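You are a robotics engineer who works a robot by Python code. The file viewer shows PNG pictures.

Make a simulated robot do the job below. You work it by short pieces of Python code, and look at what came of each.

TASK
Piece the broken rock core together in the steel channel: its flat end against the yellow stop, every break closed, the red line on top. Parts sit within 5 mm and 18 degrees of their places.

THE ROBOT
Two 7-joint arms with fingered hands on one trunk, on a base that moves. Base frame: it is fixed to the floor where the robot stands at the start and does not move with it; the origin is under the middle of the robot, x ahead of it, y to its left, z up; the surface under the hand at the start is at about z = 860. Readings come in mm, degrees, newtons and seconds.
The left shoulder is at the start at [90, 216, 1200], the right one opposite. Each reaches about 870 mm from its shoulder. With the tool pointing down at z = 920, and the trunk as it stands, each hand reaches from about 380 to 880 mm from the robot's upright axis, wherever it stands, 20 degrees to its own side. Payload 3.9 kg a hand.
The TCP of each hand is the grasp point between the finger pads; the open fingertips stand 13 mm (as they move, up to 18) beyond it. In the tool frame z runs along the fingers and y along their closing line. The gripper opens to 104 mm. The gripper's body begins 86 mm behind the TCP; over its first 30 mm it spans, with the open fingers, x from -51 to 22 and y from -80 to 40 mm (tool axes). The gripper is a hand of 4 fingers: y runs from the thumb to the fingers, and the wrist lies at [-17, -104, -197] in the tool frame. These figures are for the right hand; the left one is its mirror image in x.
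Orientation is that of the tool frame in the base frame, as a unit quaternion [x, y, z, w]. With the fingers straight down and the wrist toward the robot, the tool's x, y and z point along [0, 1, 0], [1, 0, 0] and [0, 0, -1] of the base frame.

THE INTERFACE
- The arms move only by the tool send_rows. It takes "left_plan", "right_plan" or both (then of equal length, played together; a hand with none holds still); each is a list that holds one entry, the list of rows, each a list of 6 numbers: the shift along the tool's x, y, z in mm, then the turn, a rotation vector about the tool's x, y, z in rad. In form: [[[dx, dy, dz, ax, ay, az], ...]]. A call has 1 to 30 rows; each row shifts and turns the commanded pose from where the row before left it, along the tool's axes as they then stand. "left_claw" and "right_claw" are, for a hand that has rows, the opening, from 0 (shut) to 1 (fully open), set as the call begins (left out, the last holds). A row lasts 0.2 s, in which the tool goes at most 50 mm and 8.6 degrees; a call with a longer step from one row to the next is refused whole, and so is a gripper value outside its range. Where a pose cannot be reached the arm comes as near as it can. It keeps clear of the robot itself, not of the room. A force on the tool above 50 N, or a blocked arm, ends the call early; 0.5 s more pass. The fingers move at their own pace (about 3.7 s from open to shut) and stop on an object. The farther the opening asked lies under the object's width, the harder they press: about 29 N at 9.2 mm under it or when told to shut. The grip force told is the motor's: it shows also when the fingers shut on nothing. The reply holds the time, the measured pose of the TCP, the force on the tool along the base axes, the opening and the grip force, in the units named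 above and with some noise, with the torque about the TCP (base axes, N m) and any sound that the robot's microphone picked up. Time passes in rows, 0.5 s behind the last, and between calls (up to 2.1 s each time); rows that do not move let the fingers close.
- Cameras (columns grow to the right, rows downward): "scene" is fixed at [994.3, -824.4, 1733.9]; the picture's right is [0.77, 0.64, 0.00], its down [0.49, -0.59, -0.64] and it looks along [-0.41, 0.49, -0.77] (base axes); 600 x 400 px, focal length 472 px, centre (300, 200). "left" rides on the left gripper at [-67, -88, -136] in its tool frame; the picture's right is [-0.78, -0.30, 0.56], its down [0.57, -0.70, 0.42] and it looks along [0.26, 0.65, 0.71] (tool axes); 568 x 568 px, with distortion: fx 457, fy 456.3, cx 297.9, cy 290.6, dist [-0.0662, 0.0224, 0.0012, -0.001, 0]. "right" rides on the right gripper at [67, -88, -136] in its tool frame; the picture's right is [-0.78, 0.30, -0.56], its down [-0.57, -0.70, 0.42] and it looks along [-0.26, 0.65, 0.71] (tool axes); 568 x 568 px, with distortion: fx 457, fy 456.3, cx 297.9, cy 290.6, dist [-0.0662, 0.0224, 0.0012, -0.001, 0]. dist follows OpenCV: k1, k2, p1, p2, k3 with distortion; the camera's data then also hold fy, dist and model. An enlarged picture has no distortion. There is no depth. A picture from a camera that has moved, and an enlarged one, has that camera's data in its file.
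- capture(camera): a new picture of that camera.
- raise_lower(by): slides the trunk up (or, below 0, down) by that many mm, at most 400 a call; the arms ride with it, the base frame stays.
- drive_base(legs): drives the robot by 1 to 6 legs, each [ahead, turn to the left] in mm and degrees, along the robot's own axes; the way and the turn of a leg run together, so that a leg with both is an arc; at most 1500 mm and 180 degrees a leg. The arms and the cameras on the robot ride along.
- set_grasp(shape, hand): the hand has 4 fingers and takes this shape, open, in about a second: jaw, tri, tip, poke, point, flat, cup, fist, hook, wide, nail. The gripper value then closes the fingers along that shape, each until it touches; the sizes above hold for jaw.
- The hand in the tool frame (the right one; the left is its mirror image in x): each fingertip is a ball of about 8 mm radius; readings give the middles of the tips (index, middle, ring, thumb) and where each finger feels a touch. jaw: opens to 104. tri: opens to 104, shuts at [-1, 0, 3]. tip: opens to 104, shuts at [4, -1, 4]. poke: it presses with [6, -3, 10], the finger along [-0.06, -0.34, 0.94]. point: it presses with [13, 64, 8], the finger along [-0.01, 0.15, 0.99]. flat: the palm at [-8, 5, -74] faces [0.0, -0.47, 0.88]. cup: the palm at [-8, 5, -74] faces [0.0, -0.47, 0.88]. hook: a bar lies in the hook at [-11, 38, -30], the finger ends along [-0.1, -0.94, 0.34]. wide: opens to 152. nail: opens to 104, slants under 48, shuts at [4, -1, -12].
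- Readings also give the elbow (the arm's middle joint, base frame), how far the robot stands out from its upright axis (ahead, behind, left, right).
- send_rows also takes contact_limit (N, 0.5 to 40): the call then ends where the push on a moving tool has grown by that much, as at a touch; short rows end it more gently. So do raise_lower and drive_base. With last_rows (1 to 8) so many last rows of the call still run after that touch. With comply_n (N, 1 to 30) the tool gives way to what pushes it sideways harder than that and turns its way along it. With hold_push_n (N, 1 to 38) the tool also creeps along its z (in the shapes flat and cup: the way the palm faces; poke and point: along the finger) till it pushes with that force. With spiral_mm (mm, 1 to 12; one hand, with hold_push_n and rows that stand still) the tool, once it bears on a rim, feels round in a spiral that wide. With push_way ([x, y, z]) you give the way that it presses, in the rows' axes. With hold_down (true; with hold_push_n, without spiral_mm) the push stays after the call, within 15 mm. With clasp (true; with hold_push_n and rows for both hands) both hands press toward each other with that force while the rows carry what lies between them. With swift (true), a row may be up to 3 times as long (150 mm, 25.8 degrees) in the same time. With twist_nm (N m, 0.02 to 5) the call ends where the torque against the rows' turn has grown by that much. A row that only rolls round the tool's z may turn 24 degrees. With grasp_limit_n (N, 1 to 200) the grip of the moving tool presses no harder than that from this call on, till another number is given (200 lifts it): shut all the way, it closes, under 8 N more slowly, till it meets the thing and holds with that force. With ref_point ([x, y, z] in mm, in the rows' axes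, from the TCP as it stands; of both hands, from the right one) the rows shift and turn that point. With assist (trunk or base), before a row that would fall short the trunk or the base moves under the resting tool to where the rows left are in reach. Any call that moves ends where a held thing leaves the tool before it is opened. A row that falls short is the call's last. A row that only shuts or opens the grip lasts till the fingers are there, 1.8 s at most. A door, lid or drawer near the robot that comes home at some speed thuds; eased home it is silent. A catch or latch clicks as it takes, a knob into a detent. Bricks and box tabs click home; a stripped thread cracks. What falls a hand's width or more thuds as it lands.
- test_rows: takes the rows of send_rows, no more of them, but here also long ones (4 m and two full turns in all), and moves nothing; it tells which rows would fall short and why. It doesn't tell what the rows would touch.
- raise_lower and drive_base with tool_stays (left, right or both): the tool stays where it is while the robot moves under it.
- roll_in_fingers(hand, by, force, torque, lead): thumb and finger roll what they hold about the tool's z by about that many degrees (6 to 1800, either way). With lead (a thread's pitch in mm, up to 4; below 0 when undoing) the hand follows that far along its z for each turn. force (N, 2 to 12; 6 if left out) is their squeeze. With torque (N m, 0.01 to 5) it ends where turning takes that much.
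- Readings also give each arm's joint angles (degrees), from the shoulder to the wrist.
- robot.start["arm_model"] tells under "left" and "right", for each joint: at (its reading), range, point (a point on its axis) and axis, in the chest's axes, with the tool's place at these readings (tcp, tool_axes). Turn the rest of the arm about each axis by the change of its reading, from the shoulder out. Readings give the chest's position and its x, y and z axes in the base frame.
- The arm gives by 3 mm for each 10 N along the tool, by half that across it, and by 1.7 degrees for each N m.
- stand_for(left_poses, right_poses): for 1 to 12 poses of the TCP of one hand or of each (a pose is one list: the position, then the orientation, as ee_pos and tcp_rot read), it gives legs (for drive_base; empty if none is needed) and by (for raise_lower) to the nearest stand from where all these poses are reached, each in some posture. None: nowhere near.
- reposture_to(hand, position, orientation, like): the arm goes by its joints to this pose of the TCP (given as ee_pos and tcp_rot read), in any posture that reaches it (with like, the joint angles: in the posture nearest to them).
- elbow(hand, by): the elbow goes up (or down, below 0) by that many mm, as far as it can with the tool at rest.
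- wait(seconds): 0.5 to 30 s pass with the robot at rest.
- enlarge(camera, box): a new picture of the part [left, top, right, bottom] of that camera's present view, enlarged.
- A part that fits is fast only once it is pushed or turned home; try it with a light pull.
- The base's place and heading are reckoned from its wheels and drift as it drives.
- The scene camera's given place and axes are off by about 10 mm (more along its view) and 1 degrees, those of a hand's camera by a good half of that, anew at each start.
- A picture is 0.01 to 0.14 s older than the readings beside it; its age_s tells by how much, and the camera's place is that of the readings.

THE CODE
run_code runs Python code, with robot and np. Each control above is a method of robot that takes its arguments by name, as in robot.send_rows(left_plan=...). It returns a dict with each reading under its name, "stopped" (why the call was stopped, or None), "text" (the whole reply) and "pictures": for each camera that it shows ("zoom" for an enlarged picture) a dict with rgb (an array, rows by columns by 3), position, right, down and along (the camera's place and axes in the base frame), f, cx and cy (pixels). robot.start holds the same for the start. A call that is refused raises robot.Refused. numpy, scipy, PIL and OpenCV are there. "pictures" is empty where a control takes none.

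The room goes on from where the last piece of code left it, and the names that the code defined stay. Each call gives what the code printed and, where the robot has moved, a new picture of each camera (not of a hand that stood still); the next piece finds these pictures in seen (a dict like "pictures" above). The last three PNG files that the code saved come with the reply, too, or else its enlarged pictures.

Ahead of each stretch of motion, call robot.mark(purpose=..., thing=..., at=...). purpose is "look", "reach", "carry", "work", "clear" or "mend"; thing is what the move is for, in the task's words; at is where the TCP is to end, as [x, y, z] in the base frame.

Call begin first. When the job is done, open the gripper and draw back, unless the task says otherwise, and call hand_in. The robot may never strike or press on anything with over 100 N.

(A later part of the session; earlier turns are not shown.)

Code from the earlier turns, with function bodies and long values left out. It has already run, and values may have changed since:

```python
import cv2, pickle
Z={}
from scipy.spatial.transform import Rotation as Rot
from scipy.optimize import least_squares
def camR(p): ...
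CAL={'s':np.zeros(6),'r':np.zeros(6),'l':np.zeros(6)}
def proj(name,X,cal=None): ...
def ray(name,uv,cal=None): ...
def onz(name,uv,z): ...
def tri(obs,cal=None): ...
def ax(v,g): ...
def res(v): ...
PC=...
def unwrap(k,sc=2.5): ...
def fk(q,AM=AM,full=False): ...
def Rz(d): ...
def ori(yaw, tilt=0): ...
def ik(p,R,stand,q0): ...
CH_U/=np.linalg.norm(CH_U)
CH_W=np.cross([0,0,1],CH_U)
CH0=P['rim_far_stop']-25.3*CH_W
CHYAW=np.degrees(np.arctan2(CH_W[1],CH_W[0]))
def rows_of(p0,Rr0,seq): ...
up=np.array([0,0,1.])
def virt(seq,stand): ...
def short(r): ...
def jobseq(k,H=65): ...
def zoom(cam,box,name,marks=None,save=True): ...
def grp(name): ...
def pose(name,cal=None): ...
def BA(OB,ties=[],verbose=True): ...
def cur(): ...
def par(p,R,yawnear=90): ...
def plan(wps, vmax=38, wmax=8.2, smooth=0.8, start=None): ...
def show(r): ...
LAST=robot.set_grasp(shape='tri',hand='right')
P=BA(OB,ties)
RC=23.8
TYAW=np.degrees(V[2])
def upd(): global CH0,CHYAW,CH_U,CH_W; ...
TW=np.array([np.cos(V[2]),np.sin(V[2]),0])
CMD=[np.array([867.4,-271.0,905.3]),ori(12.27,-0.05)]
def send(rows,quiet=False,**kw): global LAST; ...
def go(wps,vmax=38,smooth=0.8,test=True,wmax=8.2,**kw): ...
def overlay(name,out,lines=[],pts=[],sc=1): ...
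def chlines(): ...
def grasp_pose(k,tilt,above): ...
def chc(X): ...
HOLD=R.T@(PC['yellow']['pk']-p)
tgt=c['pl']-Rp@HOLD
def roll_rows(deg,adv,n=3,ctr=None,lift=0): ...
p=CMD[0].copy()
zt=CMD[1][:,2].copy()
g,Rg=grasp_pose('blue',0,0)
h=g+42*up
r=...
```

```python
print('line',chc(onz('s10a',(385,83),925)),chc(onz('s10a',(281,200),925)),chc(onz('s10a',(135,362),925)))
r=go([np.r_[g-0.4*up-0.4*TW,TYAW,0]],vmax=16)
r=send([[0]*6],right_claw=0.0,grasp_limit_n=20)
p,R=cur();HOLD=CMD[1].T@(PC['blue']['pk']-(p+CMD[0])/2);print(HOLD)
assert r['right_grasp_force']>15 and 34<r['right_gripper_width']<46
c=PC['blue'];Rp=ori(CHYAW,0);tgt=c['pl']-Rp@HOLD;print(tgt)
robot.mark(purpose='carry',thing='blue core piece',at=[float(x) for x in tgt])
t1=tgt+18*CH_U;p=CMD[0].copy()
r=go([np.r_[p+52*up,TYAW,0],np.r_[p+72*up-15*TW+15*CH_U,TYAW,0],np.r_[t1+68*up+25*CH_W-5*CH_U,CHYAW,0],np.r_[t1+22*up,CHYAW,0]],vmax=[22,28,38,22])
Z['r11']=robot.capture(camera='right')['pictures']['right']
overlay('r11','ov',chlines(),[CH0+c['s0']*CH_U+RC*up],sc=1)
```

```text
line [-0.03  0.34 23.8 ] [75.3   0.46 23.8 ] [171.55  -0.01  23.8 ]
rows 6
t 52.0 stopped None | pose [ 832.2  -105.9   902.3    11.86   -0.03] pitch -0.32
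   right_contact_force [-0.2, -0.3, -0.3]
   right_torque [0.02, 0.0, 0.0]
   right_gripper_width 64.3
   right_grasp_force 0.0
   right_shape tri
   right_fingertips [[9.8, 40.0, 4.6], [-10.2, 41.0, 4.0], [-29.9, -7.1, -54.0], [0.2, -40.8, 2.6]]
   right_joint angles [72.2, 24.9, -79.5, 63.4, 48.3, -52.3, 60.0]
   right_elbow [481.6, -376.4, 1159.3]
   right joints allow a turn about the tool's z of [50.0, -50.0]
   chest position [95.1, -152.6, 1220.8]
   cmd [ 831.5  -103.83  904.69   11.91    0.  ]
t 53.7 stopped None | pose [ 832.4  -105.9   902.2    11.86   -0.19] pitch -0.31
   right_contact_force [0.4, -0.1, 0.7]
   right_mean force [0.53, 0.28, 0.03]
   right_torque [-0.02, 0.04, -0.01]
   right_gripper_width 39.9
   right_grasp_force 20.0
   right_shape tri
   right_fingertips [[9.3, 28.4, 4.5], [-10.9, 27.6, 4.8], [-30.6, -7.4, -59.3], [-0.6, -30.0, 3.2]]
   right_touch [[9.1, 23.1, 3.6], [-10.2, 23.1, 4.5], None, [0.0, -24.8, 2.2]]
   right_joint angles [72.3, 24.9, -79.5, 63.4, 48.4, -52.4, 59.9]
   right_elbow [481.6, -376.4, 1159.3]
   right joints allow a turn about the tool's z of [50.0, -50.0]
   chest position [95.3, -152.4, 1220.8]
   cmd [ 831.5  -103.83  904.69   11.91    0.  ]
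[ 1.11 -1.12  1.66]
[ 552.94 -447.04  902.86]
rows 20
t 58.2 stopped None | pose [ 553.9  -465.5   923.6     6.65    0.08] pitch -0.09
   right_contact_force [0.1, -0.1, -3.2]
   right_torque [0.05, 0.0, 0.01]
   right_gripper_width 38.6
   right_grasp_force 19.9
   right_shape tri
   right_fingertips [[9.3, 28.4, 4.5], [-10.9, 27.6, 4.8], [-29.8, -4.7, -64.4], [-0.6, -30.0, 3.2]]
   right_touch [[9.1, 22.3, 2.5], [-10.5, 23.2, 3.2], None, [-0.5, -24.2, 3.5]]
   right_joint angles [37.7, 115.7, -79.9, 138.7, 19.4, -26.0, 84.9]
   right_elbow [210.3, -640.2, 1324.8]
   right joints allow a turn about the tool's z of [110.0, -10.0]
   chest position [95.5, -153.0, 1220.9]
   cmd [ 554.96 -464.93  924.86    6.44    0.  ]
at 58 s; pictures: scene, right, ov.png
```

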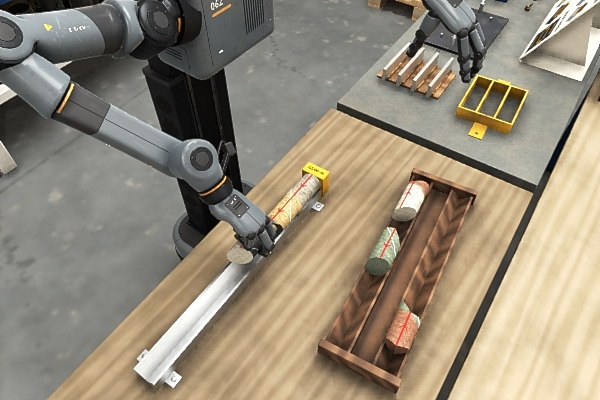

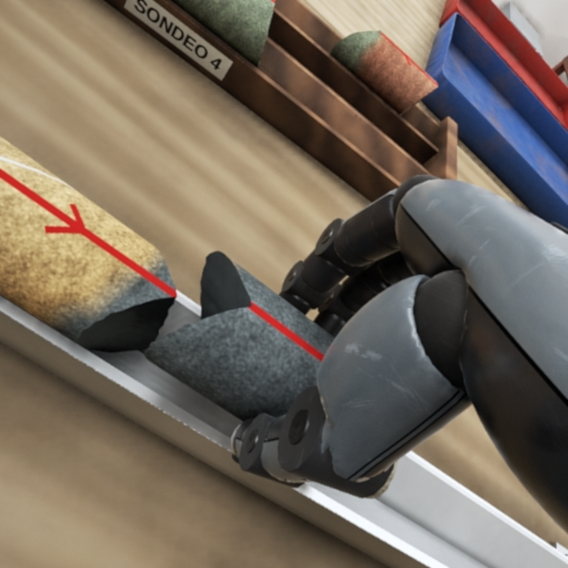

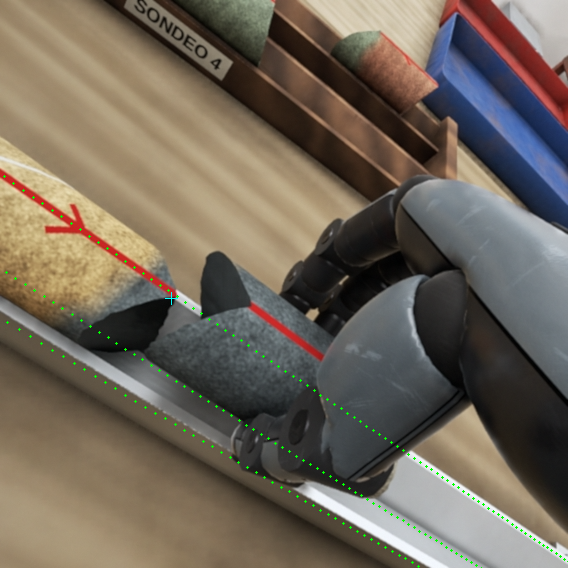

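```python
zoom('right',[90,230,300,440],'r11a')
zoom('scene',[210,205,300,265],'s11a')
zoom('right',[230,0,450,130],'r11b')
```

```text
r11b green_h [109.01  35.45]
r11b yel_t [271.04 220.53]
r11b red_h [382.16 115.27]
r11b red_t [529.19 254.77]
r11b yel_h [512.89 429.78]
at 58 s; pictures: r11a.png, s11a.png, r11b.png
```

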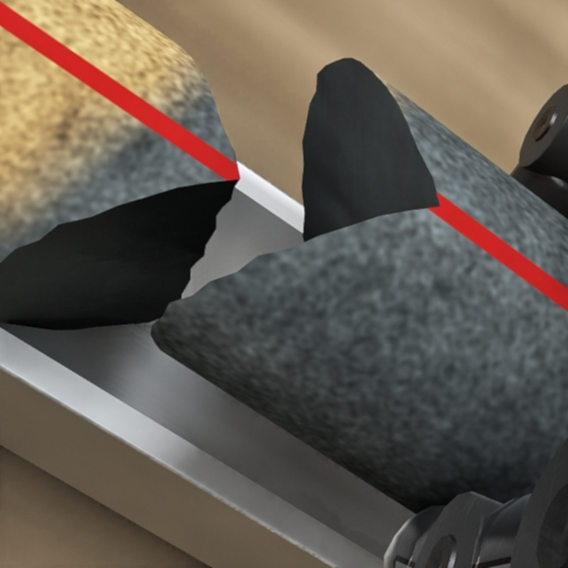

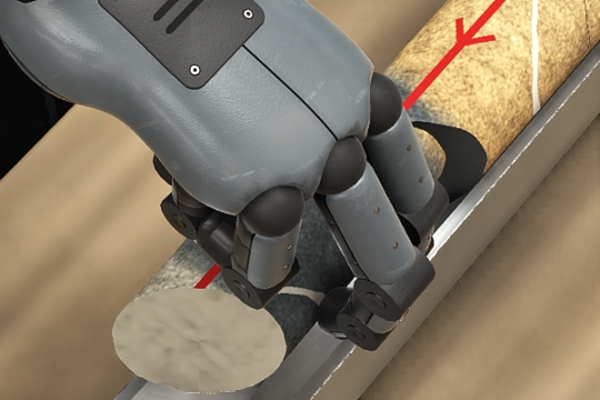

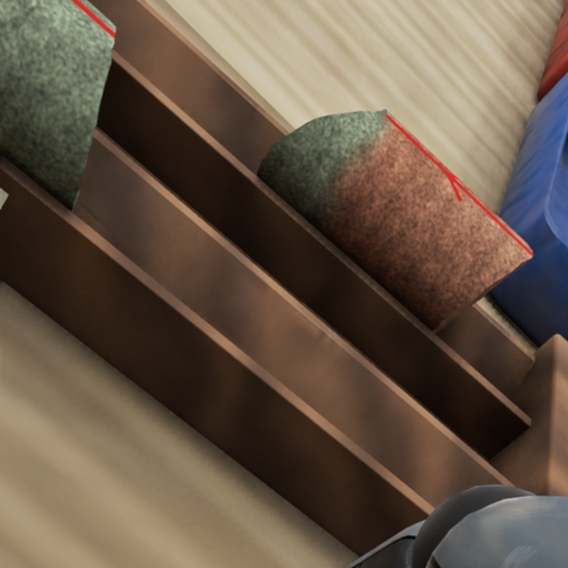

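```python
def fixpose(pts,lines=[]):
    def r(v):
        out=[];Q=Rot.from_rotvec(v[3:]).as_matrix()
        for n,uv,X in pts:
            o,d=ray(n,uv);o=o+v[:3];d=Q@d;out+=list(np.cross(X-o,d)/0.4)
        for n,uv,(A,B) in lines:
            o,d=ray(n,uv);o=o+v[:3];d=Q@d;c=np.cross(B-A,d);out.append((A-o)@c/np.linalg.norm(c)/0.4)
        return np.r_[out,v[:3]/2,v[3:]/0.003]
    s=least_squares(r,np.zeros(6),x_scale='jac');print('true-minus-reading',s.x[:3],np.degrees(s.x[3:]),'cost',round(s.cost,1));return s.x
L=chlines()
dv=fixpose([('r11a',(239,178),CH0+171.5*CH_U+RC*up),('r11b',(114,34),P['green_h']),('r11b',(387,115),P['red_h']),('r11b',(532,255),P['red_t'])],[('r11a',(5,366),L[1]),('r11a',(325,562),L[1]),('r11a',(280,188),L[0])])
p,R=cur();print('true',p+dv[:3],'cmd',CMD[0])
# red line in hand: on the plane tool y = HOLD[1]
o,d=ray('r11a',(438,201));o=R.T@(o-p);d=R.T@d;print('tail of line in tool',o+d*(-1.0-o[1])/d[1])
for z in (945,946,947): print(chc(onz('s11a',(200,288),z)))
```

```text
true-minus-reading [-2.42  0.88 -0.6 ] [-0.03 -0.05  0.01] cost 4.4
true [ 551.48 -464.62  923.  ] cmd [ 554.96 -464.93  924.86]
tail of line in tool [ 32.43  -1.   -28.15]
[265.18  -1.13  43.8 ]
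[265.64  -0.64  44.8 ]
[266.11  -0.14  45.8 ]
at 58 s; pictures: none, as the robot has not moved
```

```python
for n in ['r11','r11a','r11b']: print(R.T@(Z[n]['position']-p),(R.T@Z[n]['R']).ravel())
RCT=R.T@Z['r11a']['R'];OCT=np.array([67,-88,-136.])
def tray(n,uv):
    q=Z[n];c=CAL['r'];d=RCT@Rot.from_rotvec(c[3:]).as_matrix()@np.array([(uv[0]-q['cx'])/q['f'],(uv[1]-q['cy'])/q['f'],1]);return OCT+RCT@c[:3],d/np.linalg.norm(d)
def inhand(n,sil,line,ycen):
    def r(v):
        a=np.array([0,v[0],v[1]]);u=np.array([1,v[2],v[3]]);u/=np.linalg.norm(u);out=[]
        for uv in sil:
            o,d=tray(n,uv);c=np.cross(u,d);out.append((abs((o-a)@c)/np.linalg.norm(c)-RC)/0.2)
        b=a+RC*np.array([0,np.sin(v[4]),-np.cos(v[4])])
        for uv in line:
            o,d=tray(n,uv);c=np.cross(u,d);out.append((o-b)@c/np.linalg.norm(c)/0.2)
        return np.r_[out,(v[0]-ycen)/0.5,v[2]/0.015,v[3]/0.015]
    s=least_squares(r,[-1,3,0,0,0]);print(n,'centre y,z',s.x[:2],'yaw,pitch,roll',np.degrees(s.x[2:]),'cost',round(s.cost,1));return s.x
inhand('r11a',[(395,87),(550,200),(190,372),(400,501)],[(445,206),(562,296)],-0.8)
inhand('r3a',[(400,112),(535,213),(60,292),(280,427)],[(310,132),(470,250)],-1.9)
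inhand('r8a',[(365,104),(525,222),(50,295),(270,431)],[(225,144),(490,334)],-1.3)
```

```text
[  66.76  -86.35 -137.41] [-0.78 -0.57 -0.27  0.29 -0.7   0.65 -0.56  0.43  0.71]
[  66.76  -86.35 -137.41] [-0.78 -0.57 -0.27  0.29 -0.7   0.65 -0.56  0.43  0.71]
[  66.76  -86.35 -137.41] [-0.78 -0.57 -0.27  0.29 -0.7   0.65 -0.56  0.43  0.71]
r11a centre y,z [-1.05 -0.69] yaw,pitch,roll [-0.11 -0.42 -1.12] cost 3.7
r3a centre y,z [-1.37  3.44] yaw,pitch,roll [ 0.38 -0.52 -1.46] cost 3.1
r8a centre y,z [-0.93  7.36] yaw,pitch,roll [  0.58  -0.53 -16.94] cost 2.8
at 58 s; pictures: none, as the robot has not moved
```

```python
p=CMD[0].copy();e=p-23.3*up-16*CH_U+0.5*CH_W
r=go([np.r_[e+6*CH_U+7*up,CHYAW,-1.3],np.r_[e,CHYAW,-1.3]],vmax=[10,6])
r=send([[0.9,0,0,0,0,0]]*11,contact_limit=3.5)
zoom('right',[90,240,300,450],'r12a')
```

```text
rows 6
t 59.7 stopped None | pose [ 553.3  -449.9   901.9     6.49   -1.14] pitch -0.1
   right_contact_force [-1.7, -0.6, -1.4]
   right_torque [-0.04, -0.03, 0.05]
   right_gripper_width 38.6
   right_grasp_force 20.2
   right_shape tri
   right_fingertips [[9.2, 27.1, 4.1], [-10.6, 26.7, 3.8], [-29.8, -4.7, -64.4], [-0.6, -30.0, 3.2]]
   right_touch [[9.0, 22.1, 3.1], [-10.6, 21.4, 2.7], None, [-0.4, -25.0, 2.3]]
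   right_joint angles [36.7, 110.0, -79.8, 137.4, 18.2, -30.5, 85.4]
   right_elbow [227.8, -648.0, 1302.2]
   right joints allow a turn about the tool's z of [110.0, -20.0]
   chest position [94.9, -153.0, 1221.0]
   cmd [ 553.66 -448.97  901.56    6.44   -1.3 ]
t 61.8 stopped stopped in row 8 (right hand): the force on the tool changed by as much as was asked; the commanded pose now lies on the row's line, as far along as the tool got | pose [ 553.4  -446.2   902.2     6.81   -1.14] pitch -0.09
   right_contact_force [-1.1, -0.2, -1.0]
   right_torque [-0.01, -0.05, 0.07]
   right_gripper_width 38.6
   right_grasp_force 20.1
   right_shape tri
   right_fingertips [[9.2, 27.1, 4.1], [-10.6, 26.7, 3.8], [-29.8, -4.7, -64.4], [-0.6, -30.0, 3.2]]
   right_touch [[9.1, 22.4, 3.6], [-10.6, 21.9, 3.0], None, [0.0, -25.4, 3.4]]
   right_joint angles [36.7, 109.6, -79.7, 137.8, 18.1, -31.2, 85.5]
   right_elbow [227.7, -646.5, 1299.9]
   right joints allow a turn about the tool's z of [110.0, -20.0]
   chest position [95.0, -153.1, 1220.9]
   stopped in row 8 (right hand) the force on the tool changed by as much as was asked; the commanded pose now lies on the row's line, as far along as the tool got
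   cmd [ 553.4  -446.2   902.2     6.81   -1.14]
at 62 s; pictures: scene, right, r12a.png
```

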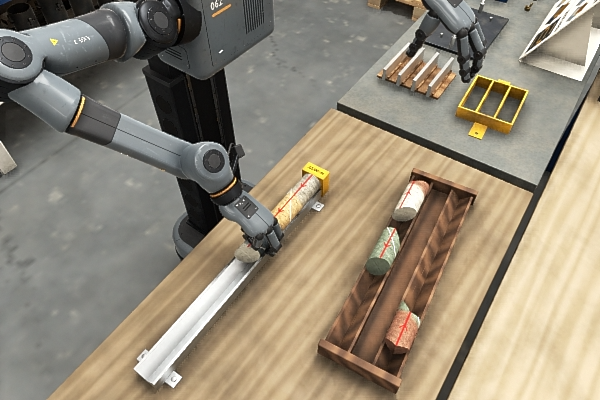

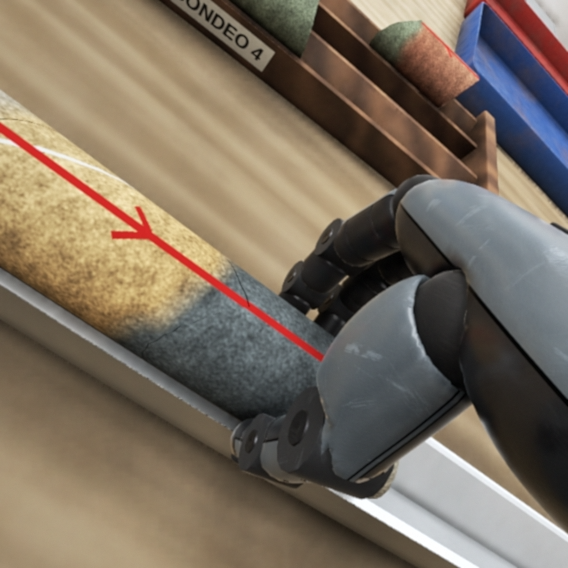

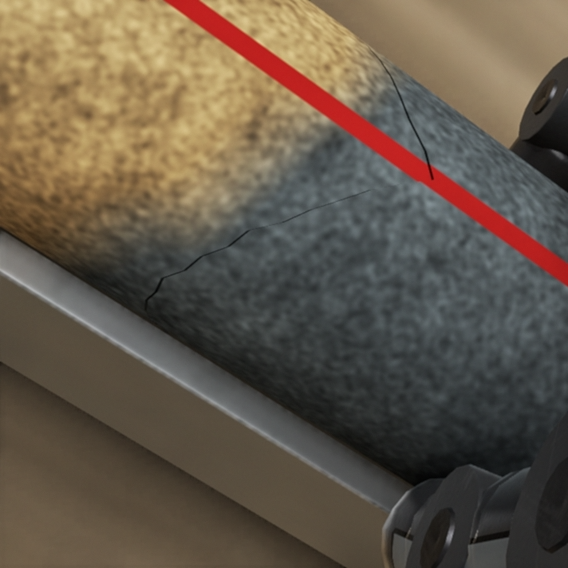

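```python
CMD[0]=np.array([553.3,-445.8,901.7]);CMD[1]=ori(CHYAW,-1.3)
g,Rg=grasp_pose('white',14.5,1.0);print(g);h=g-42*Rg[:,2];p=CMD[0].copy()
pl=PC['white']['pl']
seq=[(p+50*up,CMD[1]),(h+25*up,Rg),(g,Rg),(g+60*up,Rg),((g+pl)/2+70*up,ori(100,0)),(pl+20*CH_U+50*up,ori(CHYAW+180,-15)),(pl+5*up,ori(CHYAW+180,-15))]
t=robot.test_rows(right_plan=[rows_of(CMD[0],CMD[1],seq)]);print(t['text']);assert short(t)=='ok'
robot.mark(purpose='clear',thing='blue core piece',at=[float(x) for x in p+55*up])
r=send([[0]*6],right_claw=0.62)
robot.mark(purpose='reach',thing='white core piece',at=[float(x) for x in g])
r=go([np.r_[p+50*up,CHYAW,-1.3],np.r_[p+70*up+15*CH_W-15*CH_U,CHYAW,0],np.r_[h+25*up-20*TW+12*CH_U,TYAW,13.5],np.r_[h,TYAW,14.5]],vmax=[25,30,40,25])
zoom('scene',[210,160,350,280],'s13a')
Z['r13']=robot.capture(camera='right')['pictures']['right']
overlay('r13','ov',[(P['white_t'],P['white_h'])],[P['white_t'],P['white_h'],P['green_t']],sc=1.5)
```

```text
[ 739.46 -138.26  906.28]
every row is in reach
right fingertips at the last pose, as now bent (base frame): [[538.0, -547.0, 895.0], [536.0, -527.0, 895.0], [545.0, -506.0, 969.0], [591.0, -532.0, 911.0]]
t 63.1 stopped None | pose [ 552.6  -443.8   901.3     6.65   -1.3 ] pitch -0.09
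   right_contact_force [0.0, -0.8, 0.4]
   right_mean force [0.4, -0.53, 0.33]
   right_torque [-0.02, -0.01, -0.01]
   right_gripper_width 63.0
   right_grasp_force 0.1
   right_shape tri
   right_fingertips [[10.5, 39.3, 4.6], [-11.5, 40.2, 4.0], [-29.3, -7.2, -54.2], [-0.3, -40.9, 2.6]]
   right_joint angles [36.6, 109.4, -79.7, 137.8, 17.9, -31.4, 85.7]
   right_elbow [227.5, -646.3, 1297.7]
   right joints allow a turn about the tool's z of [110.0, -20.0]
   chest position [95.0, -152.8, 1220.9]
   cmd [ 553.3  -445.8   901.7     6.44   -1.3 ]
rows 15
t 66.5 stopped None | pose [ 729.1  -140.2   945.4    11.9    14.58] pitch -0.3
   right_contact_force [-0.8, 0.6, 0.6]
   right_torque [0.0, -0.01, 0.01]
   right_gripper_width 63.6
   right_grasp_force 0.0
   right_shape tri
   right_fingertips [[10.5, 39.3, 4.6], [-11.5, 40.2, 4.0], [-29.6, -7.1, -54.3], [-0.3, -40.9, 2.6]]
   right_joint angles [52.1, 43.7, -68.5, 105.8, 14.0, -65.1, 76.2]
   right_elbow [427.9, -499.3, 1107.8]
   right joints allow a turn about the tool's z of [80.0, -60.0]
   chest position [95.0, -152.6, 1220.7]
   cmd [ 729.18 -140.43  946.94   11.91   14.5 ]
s13a stop_ft [443.88  65.57]
s13a rim_far_stop [436.46  97.84]
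s13a tabF1a [447.6  150.16]
s13a tabF1b [430.69 171.55]
s13a tabN1b [320.17 113.68]
s13a yel_t [573.9  397.96]
at 66 s; pictures: scene, right, s13a.png, ov.png
```

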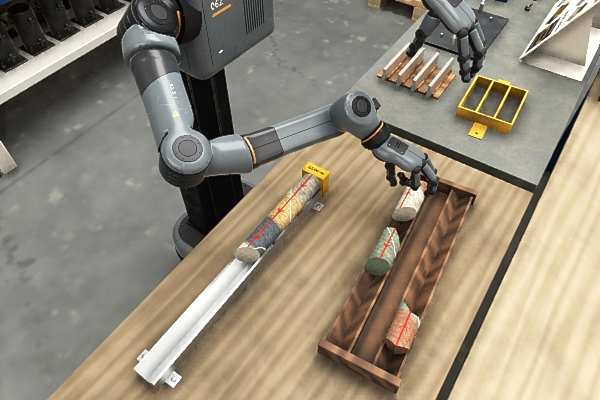

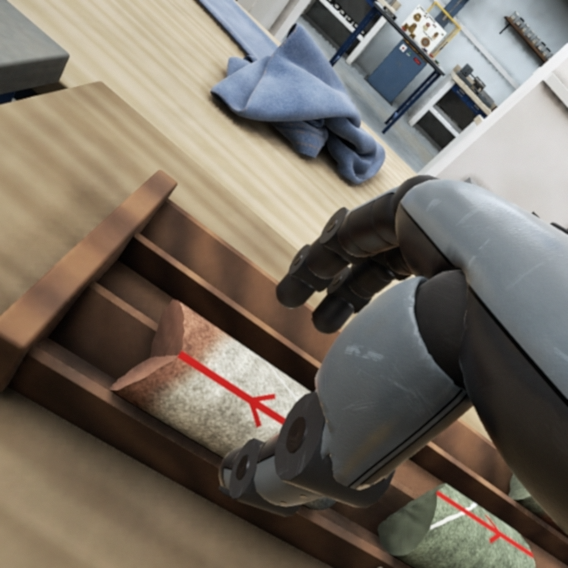

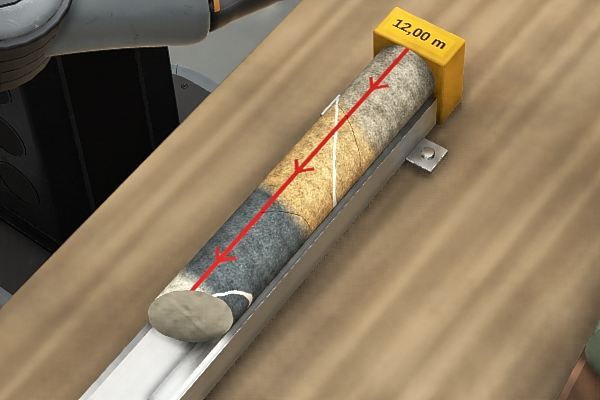

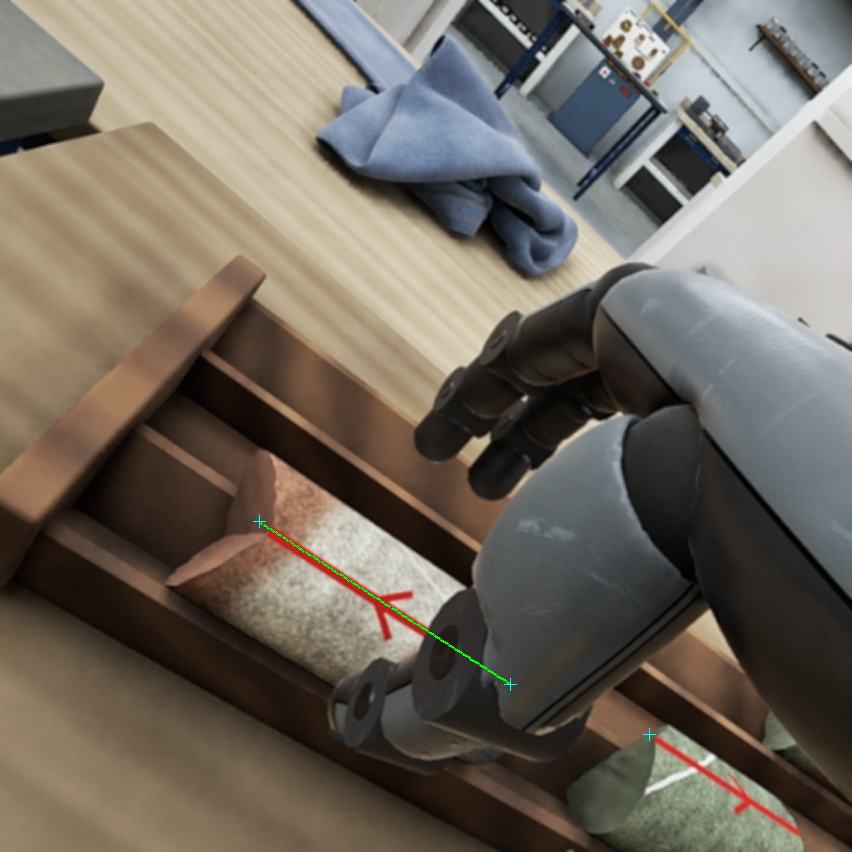

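```python
print('blue head',chc(onz('s13a',(192,291),925)))
zoom('right',[100,280,310,490],'r13a')
zoom('right',[370,400,538,568],'r13b')
zoom('scene',[365,150,455,210],'s13b')
p,R=cur()
for t in LAST['right_fingertips']: print(proj('s13b',CMD[0]+CMD[1]@np.array(t)))
```

```text
blue head [245.44   0.59  23.8 ]
r13a white_h [201.67 180.49]
r13b green_t [208.73 294.08]
r13b green_h [538.3  514.89]
r13b grey_t [430.48  73.41]
r13b thb2 [500.91 101.13]
s13b white_h [328.13 207.31]
s13b white_t [233.83 386.82]
[429.79 247.73]
[410.51 291.53]
[239.48 170.41]
[188.56 220.53]
at 66 s; pictures: r13a.png, r13b.png, s13b.png
```

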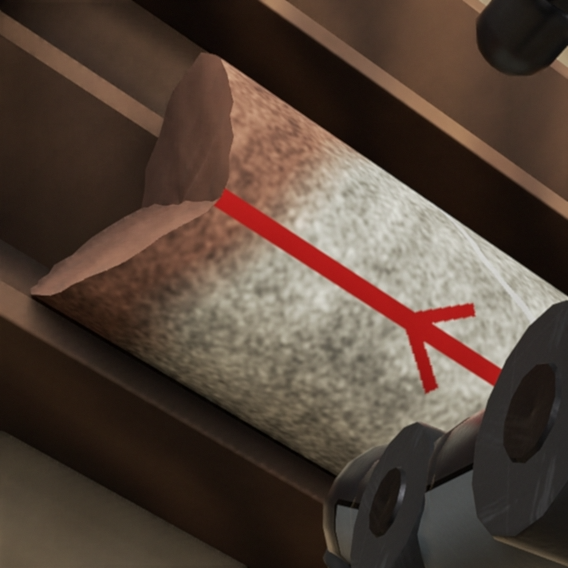

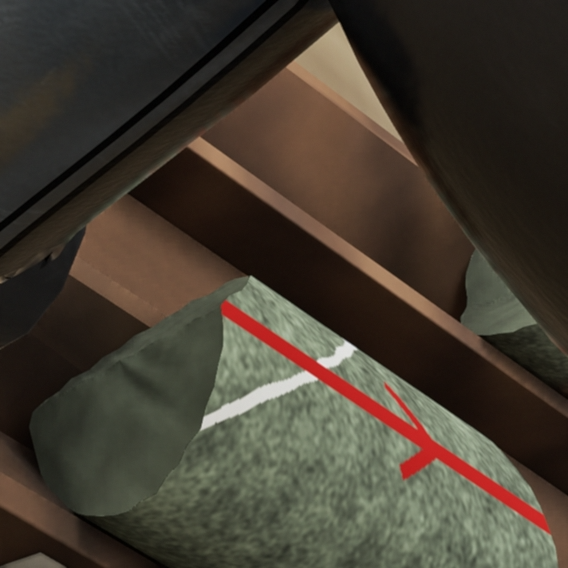

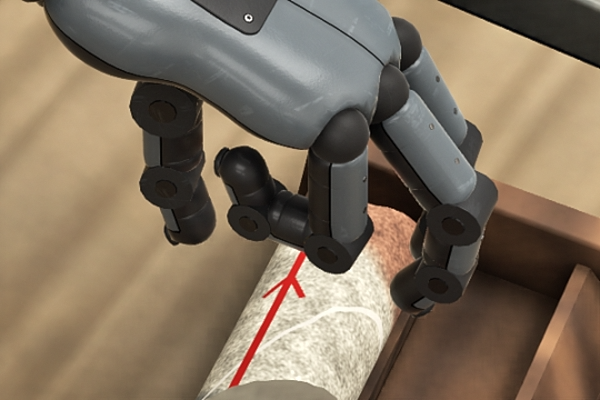

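```python
def fixcmd(pts,lines=[],tips=[]):
    # true TCP pose relative to the commanded one
    def r(v):
        out=[];Q=Rot.from_rotvec(v[3:]).as_matrix()@CMD[1];pp=CMD[0]+v[:3]
        for n,uv,X in pts:
            o,d=tray(n,uv);out+=list(np.cross(X-(pp+Q@o),Q@d)/0.4)
        for n,uv,(A,B) in lines:
            o,d=tray(n,uv);c=np.cross(B-A,Q@d);out.append((A-(pp+Q@o))@c/np.linalg.norm(c)/0.4)
        for n,uv,t in tips:
            o,d=ray(n,uv);out+=list(np.cross(pp+Q@np.array(t)-o,d)/0.7)
        return np.r_[out,v[:3]/2,v[3:]/0.005]
    s=least_squares(r,np.zeros(6),x_scale='jac');print('true-minus-cmd',s.x[:3],np.degrees(s.x[3:]),'cost',round(s.cost,1));return s.x
T=LAST['right_fingertips']
dv=fixcmd([('r13a',(219,199),P['white_h']),('r13b',(222,307),P['green_t']),('r13b',(549,524),P['green_h'])],tips=[('s13b',(191,221),T[3]),('s13b',(414,292),T[1]),('s13b',(241,171),T[2])])
r=go([np.r_[g-dv[:3]+0.7*up,TYAW,14.5]],vmax=16)
r=send([[0]*6],right_claw=0.0,grasp_limit_n=20)
zoom('right',[130,240,340,450],'r14a')
```

```text
true-minus-cmd [ 0.12  2.19 -1.5 ] [-0.36 -0.18 -0.11] cost 5.5
rows 5
t 68.0 stopped None | pose [ 737.   -137.7   906.2    11.99   14.59] pitch -0.31
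   right_contact_force [0.4, 0.0, 0.0]
   right_torque [0.01, -0.02, 0.03]
   right_gripper_width 63.6
   right_grasp_force 0.1
   right_shape tri
   right_fingertips [[10.5, 39.3, 4.6], [-11.5, 40.2, 4.0], [-29.6, -7.1, -54.3], [-0.3, -40.9, 2.6]]
   right_joint angles [50.6, 41.3, -71.1, 99.8, 10.3, -60.4, 78.3]
   right_elbow [429.0, -490.2, 1096.8]
   right joints allow a turn about the tool's z of [140.0, -50.0]
   chest position [95.0, -152.6, 1221.0]
   cmd [ 739.34 -140.44  908.48   11.91   14.5 ]
t 69.7 stopped None | pose [ 737.1  -137.5   906.     11.99   14.59] pitch -0.31
   right_contact_force [0.6, 0.7, 0.1]
   right_mean force [0.17, 0.36, 0.06]
   right_torque [-0.01, 0.02, -0.04]
   right_gripper_width 40.1
   right_grasp_force 19.8
   right_shape tri
   right_fingertips [[9.7, 28.4, 4.4], [-11.4, 28.3, 3.7], [-30.1, -6.8, -59.7], [-0.1, -29.9, 2.9]]
   right_touch [[10.1, 22.9, 4.7], [-11.3, 23.0, 5.0], None, [-0.2, -23.5, 3.2]]
   right_joint angles [50.6, 41.3, -71.1, 99.8, 10.3, -60.4, 78.3]
   right_elbow [429.0, -490.2, 1096.8]
   right joints allow a turn about the tool's z of [140.0, -50.0]
   chest position [95.1, -152.6, 1221.0]
   cmd [ 739.34 -140.44  908.48   11.91   14.5 ]
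r14a white_h [236.28 186.13]
at 70 s; pictures: scene, right, r14a.png
```

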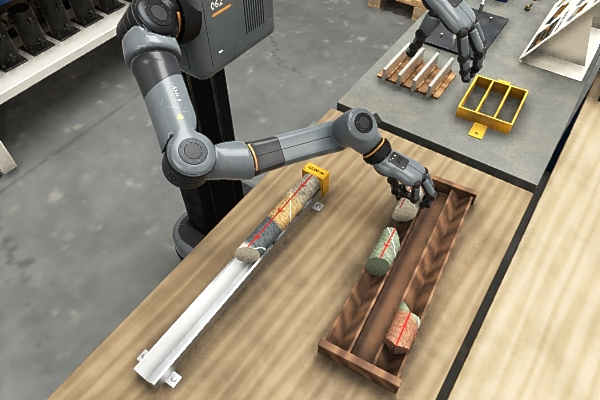

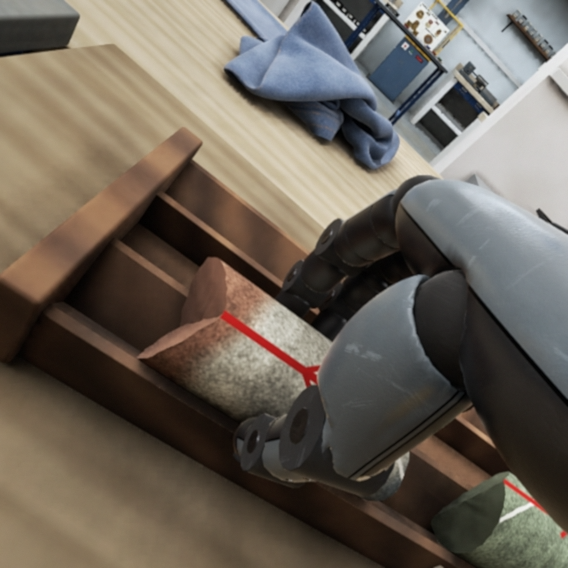

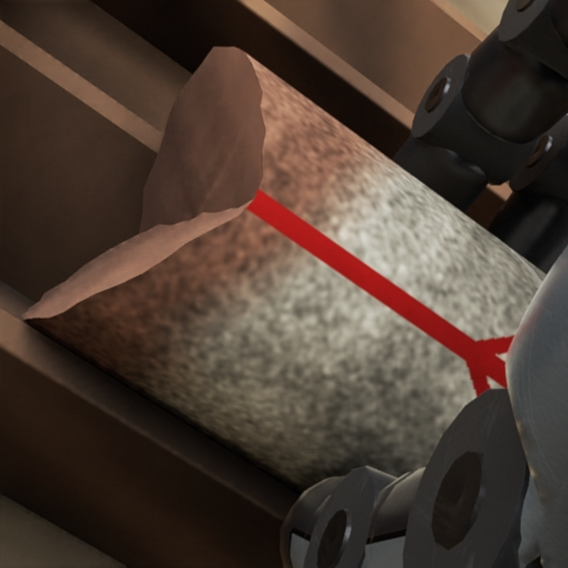

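```python
def linex(n,uv,v):
    u=np.array([1,v[2],v[3]]);b=np.array([0,v[0],v[1]])+RC*np.array([0,np.sin(v[4]),-np.cos(v[4])]);o,d=tray(n,uv)
    return np.linalg.lstsq(np.c_[u,-d],o-b,rcond=None)[0][0]
v=inhand('r14a',[(262,64),(530,263),(70,348),(280,480)],[(260,206),(460,343)],-0.5)
c=PC['white'];xh=linex('r14a',(253,201),v);HOLD=np.array([xh-(c['L']-c['gs']),v[0],v[1]]);print(HOLD)
TP=float(np.clip(np.degrees(v[4])-0.7,-16,-12));print(TP)
Rp=ori(CHYAW+180,TP);tgt=c['pl']+0.5*CH_U-Rp@HOLD;print(tgt)
robot.mark(purpose='carry',thing='white core piece',at=[float(x) for x in tgt])
t1=tgt+18*CH_U;p=CMD[0].copy()
r=go([np.r_[p+48*up,TYAW,14.5],np.r_[p+76*up-12*TW+12*CH_U,TYAW+11,12.5],np.r_[t1+72*up+22*CH_W-10*CH_U,CHYAW+168,TP+2],np.r_[t1+23*up,CHYAW+180,TP]],vmax=[22,30,38,24])
zoom('right',[130,240,340,450],'r15a')
zoom('right',[300,330,538,568],'r15b')
zoom('scene',[185,230,290,300],'s15a')
```

```text
r14a centre y,z [-0.23  4.79] yaw,pitch,roll [  0.36  -0.18 -16.14] cost 1.1
[-2.13 -0.23  4.79]
-16.0
[ 560.55 -538.25  905.74]
rows 27
t 76.3 stopped None | pose [ 562.4  -555.7   928.9   186.54  -16.12] pitch 0.11
   right_contact_force [-0.3, 0.5, -4.2]
   right_torque [0.0, -0.02, 0.02]
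   right_gripper_width 39.4
   right_grasp_force 20.4
   right_shape tri
   right_fingertips [[9.7, 28.4, 4.4], [-11.4, 28.3, 3.7], [-29.6, -5.0, -65.1], [-0.1, -29.9, 2.9]]
   right_touch [[9.4, 23.1, 4.3], [-10.6, 23.2, 3.3], None, [0.0, -24.8, 2.4]]
   right_joint angles [48.4, 94.9, -62.7, 112.8, 101.6, -90.2, -153.4]
   right_elbow [289.7, -640.3, 1265.1]
   right joints allow a turn about the tool's z of [170.0, -30.0]
   chest position [95.9, -152.7, 1220.2]
   cmd [ 562.57 -556.13  928.74  186.44  -16.  ]
at 76 s; pictures: scene, right, r15a.png, r15b.png, s15a.png
```

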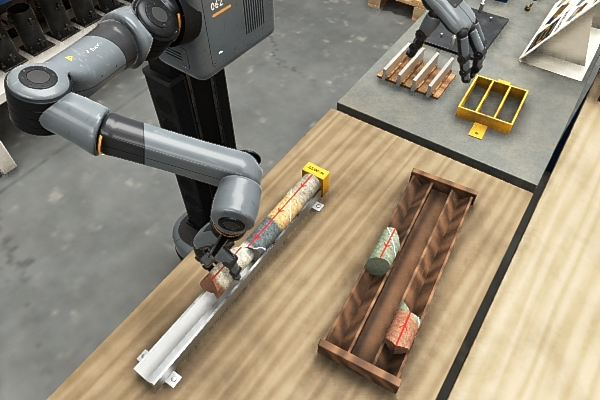

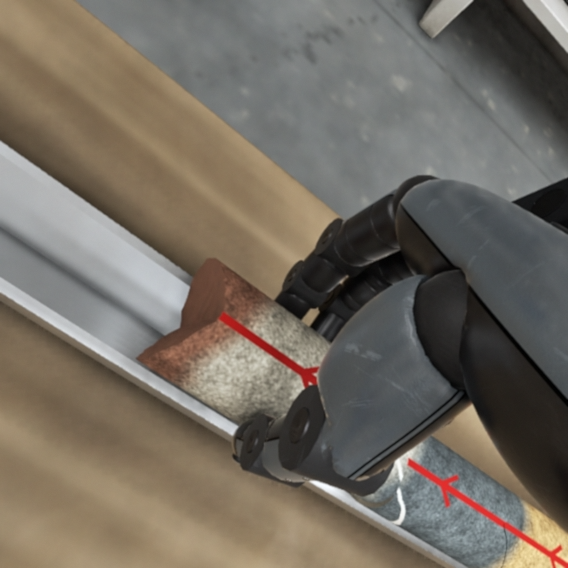

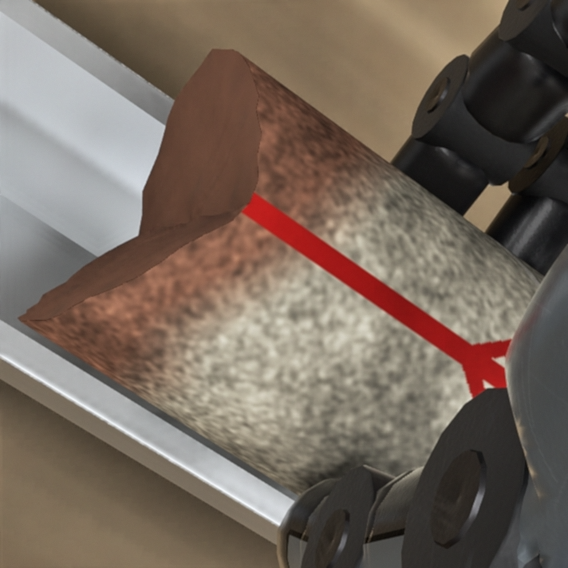

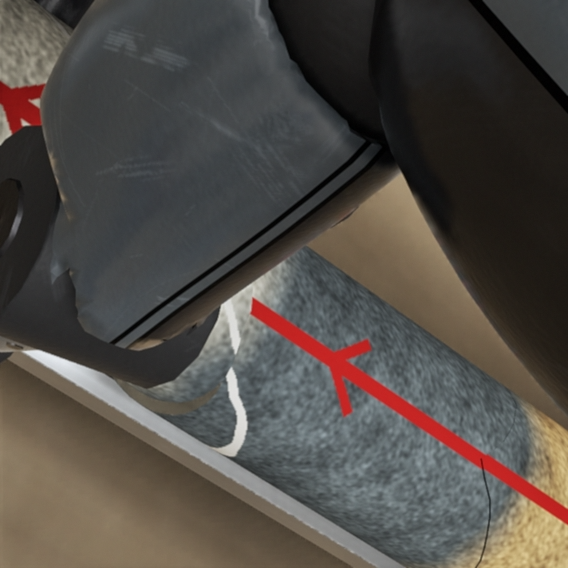

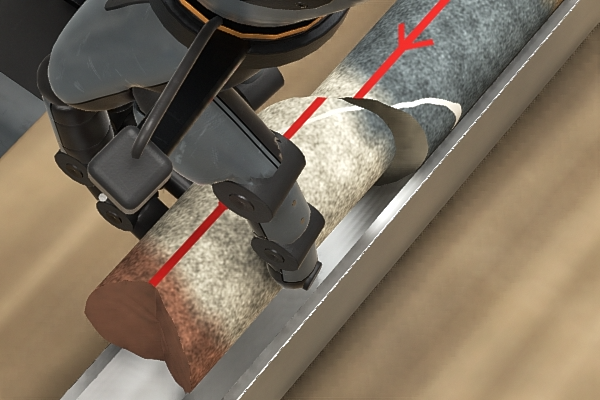

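```python
v=inhand('r15a',[(262,68),(530,266),(70,352),(280,484)],[(257,208),(460,346)],-0.5);xh=linex('r15a',(249,203),v)
def linept(v,x): return np.array([0,v[0],v[1]])+RC*np.array([0,np.sin(v[4]),-np.cos(v[4])])+x*np.array([1,v[2],v[3]])
top=lambda s,w=0.3:CH0+s*CH_U+w*CH_W+RC*up
dv=fixcmd([('r15b',(252,306),top(245.2)),('r15b',(482,460),top(171.5))],[('r15b',(10,357),L[0]),('r15b',(350,563),L[0]),('r15a',(5,352),L[0]),('r15a',(275,524),L[0]),('r15a',(170,98),L[1]),('r15a',(35,2),L[1])],[('s15a',(152,285),linept(v,xh)),('s15a',(323,98),linept(v,xh-c['L']))])
def where(v,xt,dv):
    Q=Rot.from_rotvec(dv[3:]).as_matrix()@CMD[1];pp=CMD[0]+dv[:3]
    cen=chc(pp+Q@np.array([0,v[0],v[1]]));tl=chc(pp+Q@linept(v,xt));m=chc(pp+Q@linept(v,0))-cen;u=Q@np.array([1,v[2],v[3]])
    print('centre',cen,'tail',tl,'roll',np.degrees(np.arctan2(m[1],m[2])),'axis',np.degrees([u@CH_W,u[2]]));return cen,tl
cen,tl=where(v,xh-c['L'],dv)
gap=tl[0]-245.2;assert 14<gap<23 and abs(cen[1])<3 and 19<cen[2]<27
e=CMD[0]-(cen[2]-0.3)*up-cen[1]*CH_W-(gap-5)*CH_U
r=go([np.r_[e+5*CH_U+7*up,CHYAW+180,TP],np.r_[e,CHYAW+180,TP]],vmax=[10,6])
r=send([[-0.9,0,0,0,0,0]]*12,contact_limit=3.5)
zoom('right',[300,330,538,568],'r16a')
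zoom('scene',[200,225,290,285],'s16a')
```

```text
r15a centre y,z [-0.46  5.16] yaw,pitch,roll [  0.24  -0.18 -15.99] cost 1.0
true-minus-cmd [-0.03  0.47 -1.16] [0.37 0.5  0.44] cost 41.3
centre [315.64   0.31  21.53] tail [262.93   0.35  45.63] roll 0.45018781131130226 axis [ 0.16 -0.32]
rows 6
t 77.9 stopped None | pose [ 561.2  -543.    908.1   186.54  -16.12] pitch 0.11
   right_contact_force [0.3, -0.6, -1.7]
   right_torque [-0.01, 0.06, 0.0]
   right_gripper_width 39.3
   right_grasp_force 20.1
   right_shape tri
   right_fingertips [[9.7, 28.4, 4.4], [-11.4, 28.3, 3.7], [-29.6, -5.0, -65.1], [-0.1, -29.9, 2.9]]
   right_touch [[9.0, 22.6, 4.5], [-10.8, 23.2, 5.1], None, [-0.3, -23.5, 3.3]]
   right_joint angles [47.1, 92.7, -63.5, 113.3, 99.6, -88.4, -151.3]
   right_elbow [294.2, -643.7, 1256.5]
   right joints allow a turn about the tool's z of [120.0, -40.0]
   chest position [95.7, -152.6, 1220.2]
   cmd [ 560.83 -543.52  907.51  186.44  -16.  ]
t 80.1 stopped stopped in row 8 (right hand): the force on the tool changed by as much as was asked; the commanded pose now lies on the row's line, as far along as the tool got | pose [ 561.   -536.5   908.    186.54  -16.12] pitch 0.11
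   right_contact_force [0.5, -2.2, -1.1]
   right_torque [0.01, 0.09, 0.01]
   right_gripper_width 38.2
   right_grasp_force 20.5
   right_shape tri
   right_fingertips [[8.8, 29.1, 3.9], [-11.4, 28.3, 3.7], [-30.2, -3.9, -65.6], [0.4, -28.9, 3.4]]
   right_touch [[8.9, 23.3, 3.6], [-11.0, 22.9, 6.2], None, [0.1, -24.6, 3.0]]
   right_joint angles [47.2, 92.5, -63.3, 113.9, 99.6, -88.5, -150.6]
   right_elbow [299.0, -637.0, 1254.7]
   right joints allow a turn about the tool's z of [120.0, -40.0]
   chest position [95.6, -152.9, 1220.2]
   stopped in row 8 (right hand) the force on the tool changed by as much as was asked; the commanded pose now lies on the row's line, as far along as the tool got
   cmd [ 561.   -536.5   908.    186.54  -16.12]
at 80 s; pictures: scene, right, r16a.png, s16a.png
```

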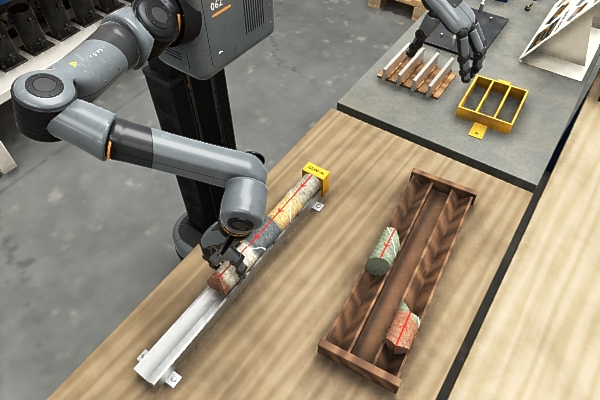

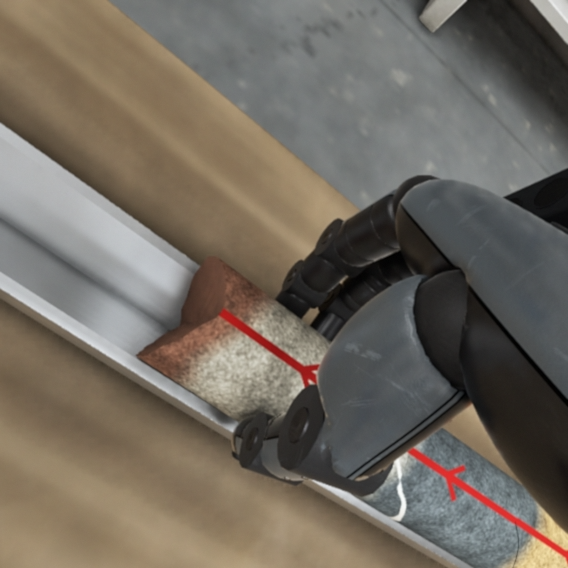

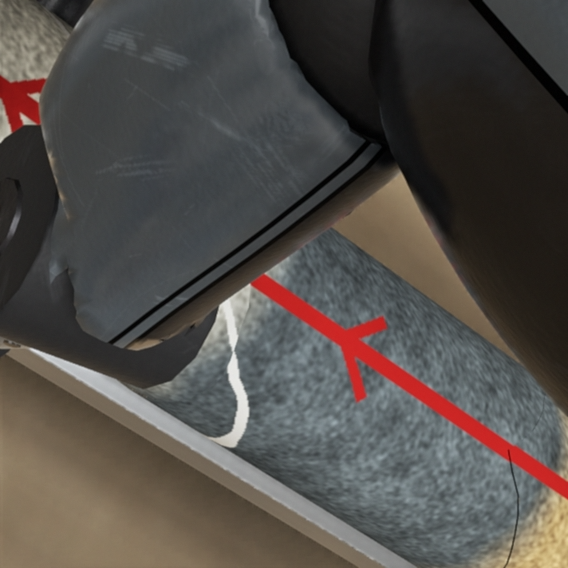

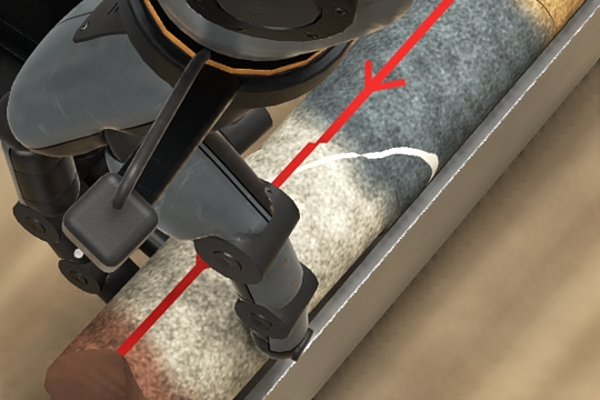

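```python
def redline(n,z=925,smin=-5,smax=520,step=10):
    im=Z[n]['rgb'].astype(float);out=[]
    for s in np.arange(smin,smax,step):
        ws=np.arange(-7,7,0.1);X=CH0+s*CH_U+ws[:,None]*CH_W;X[:,2]=z;uv=proj(n,X).astype(np.float32)
        if uv.min()<0 or uv[:,0].max()>im.shape[1]-1 or uv[:,1].max()>im.shape[0]-1: continue
        c=cv2.remap(im,uv[None,:,0],uv[None,:,1],cv2.INTER_LINEAR)[0];m=(c[:,0]>2.0*c[:,1])&(c[:,0]>110)
        if 15<m.sum()<38: out.append((float(s),round(float(ws[m].mean()),1)))
    return out
print(redline('s16a',step=5))
print(redline('s15a',step=5,smax=246))
print(redline('s13a'))
zoom('right',[130,240,340,450],'r16b')
zoom('scene',[225,235,270,265],'s16b')
```

```text
[(185.0, 0.1), (190.0, 0.1), (195.0, 0.1), (200.0, 0.1), (205.0, 0.0), (220.0, 0.0), (225.0, 0.0), (230.0, 0.0), (235.0, 0.0), (240.0, 0.0), (245.0, -1.8), (250.0, -1.9), (255.0, -2.0), (260.0, -2.1), (300.0, -2.6), (305.0, -2.7), (310.0, -2.8), (315.0, -2.9), (320.0, -3.0), (325.0, -3.1), (330.0, -3.2), (335.0, -3.2)]
[(200.0, 0.1), (205.0, 0.0), (220.0, 0.0), (225.0, 0.1), (230.0, 0.0), (235.0, 0.0), (240.0, 0.1), (245.0, -0.3)]
[(5.0, -0.1), (15.0, -0.1), (25.0, -0.2), (35.0, -0.1), (45.0, -0.1), (55.0, -0.1), (65.0, -0.1), (75.0, -0.3), (85.0, -0.2), (95.0, -0.5), (105.0, -0.4), (115.0, -0.4), (135.0, -0.5), (145.0, -0.6), (155.0, -0.6), (165.0, -0.4), (175.0, -0.2), (185.0, -0.2), (195.0, -0.2), (205.0, -0.2), (225.0, -0.2), (235.0, -0.2)]
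at 80 s; pictures: r16b.png, s16b.png
```

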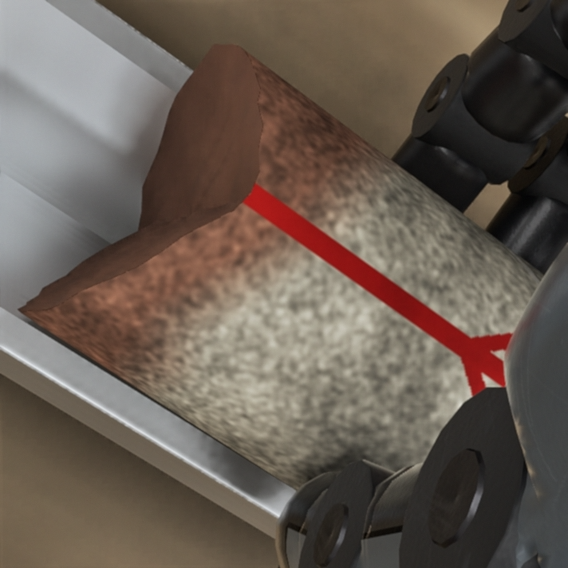

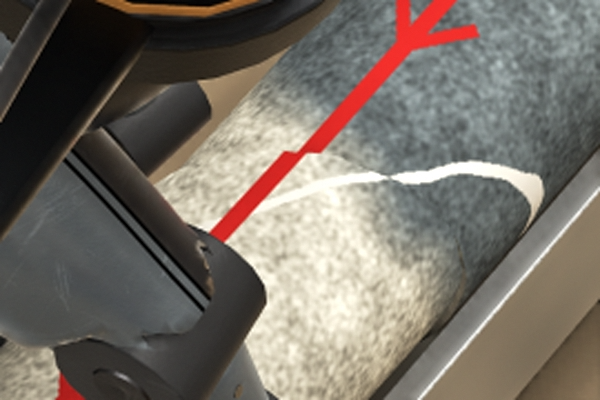

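```python
CMD[0]=e-6.3*CH_U;CMD[1]=ori(CHYAW+180,TP);HOLD=np.array([0,-0.3,5.0])
robot.mark(purpose='work',thing='white core piece, closing the break',at=[float(x) for x in CMD[0]-1.5*up])
r=send(roll_rows(-2.2,0.3,lift=-1.6)+[[0]*6]*2)
zoom('scene',[200,225,290,285],'s17a');print(redline('s17a',step=5))
zoom('right',[300,330,538,568],'r17a')
```

```text
t 81.2 stopped None | pose [ 561.6  -538.    908.    186.51  -13.98] pitch 0.15
   right_contact_force [2.7, -2.4, 1.4]
   right_mean force [1.55, -2.42, 0.38]
   right_torque [-0.01, 0.09, 0.0]
   right_gripper_width 37.9
   right_grasp_force 19.8
   right_shape tri
   right_fingertips [[9.2, 28.7, 4.3], [-11.4, 28.3, 3.7], [-30.2, -3.9, -65.6], [-0.1, -29.6, 3.5]]
   right_touch [[8.8, 22.5, 3.7], [-11.0, 24.2, 6.6], None, [-0.3, -23.9, 2.5]]
   right_joint angles [47.8, 90.8, -63.5, 112.1, 100.1, -90.9, -150.8]
   right_elbow [304.3, -634.6, 1247.5]
   right joints allow a turn about the tool's z of [160.0, -40.0]
   chest position [95.6, -152.6, 1220.2]
   cmd [ 560.27 -536.94  905.97  186.44  -13.8 ]
[(200.0, 0.3), (205.0, 0.0), (220.0, 0.0), (225.0, 0.0), (230.0, 0.0), (235.0, 0.0), (240.0, 0.0), (245.0, -0.1), (250.0, -0.3), (255.0, -0.4), (260.0, -0.4), (300.0, -1.1), (305.0, -1.1), (310.0, -1.2), (315.0, -1.3), (320.0, -1.4), (325.0, -1.5), (330.0, -1.6), (335.0, -1.6)]
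at 81 s; pictures: scene, s17a.png, r17a.png
```

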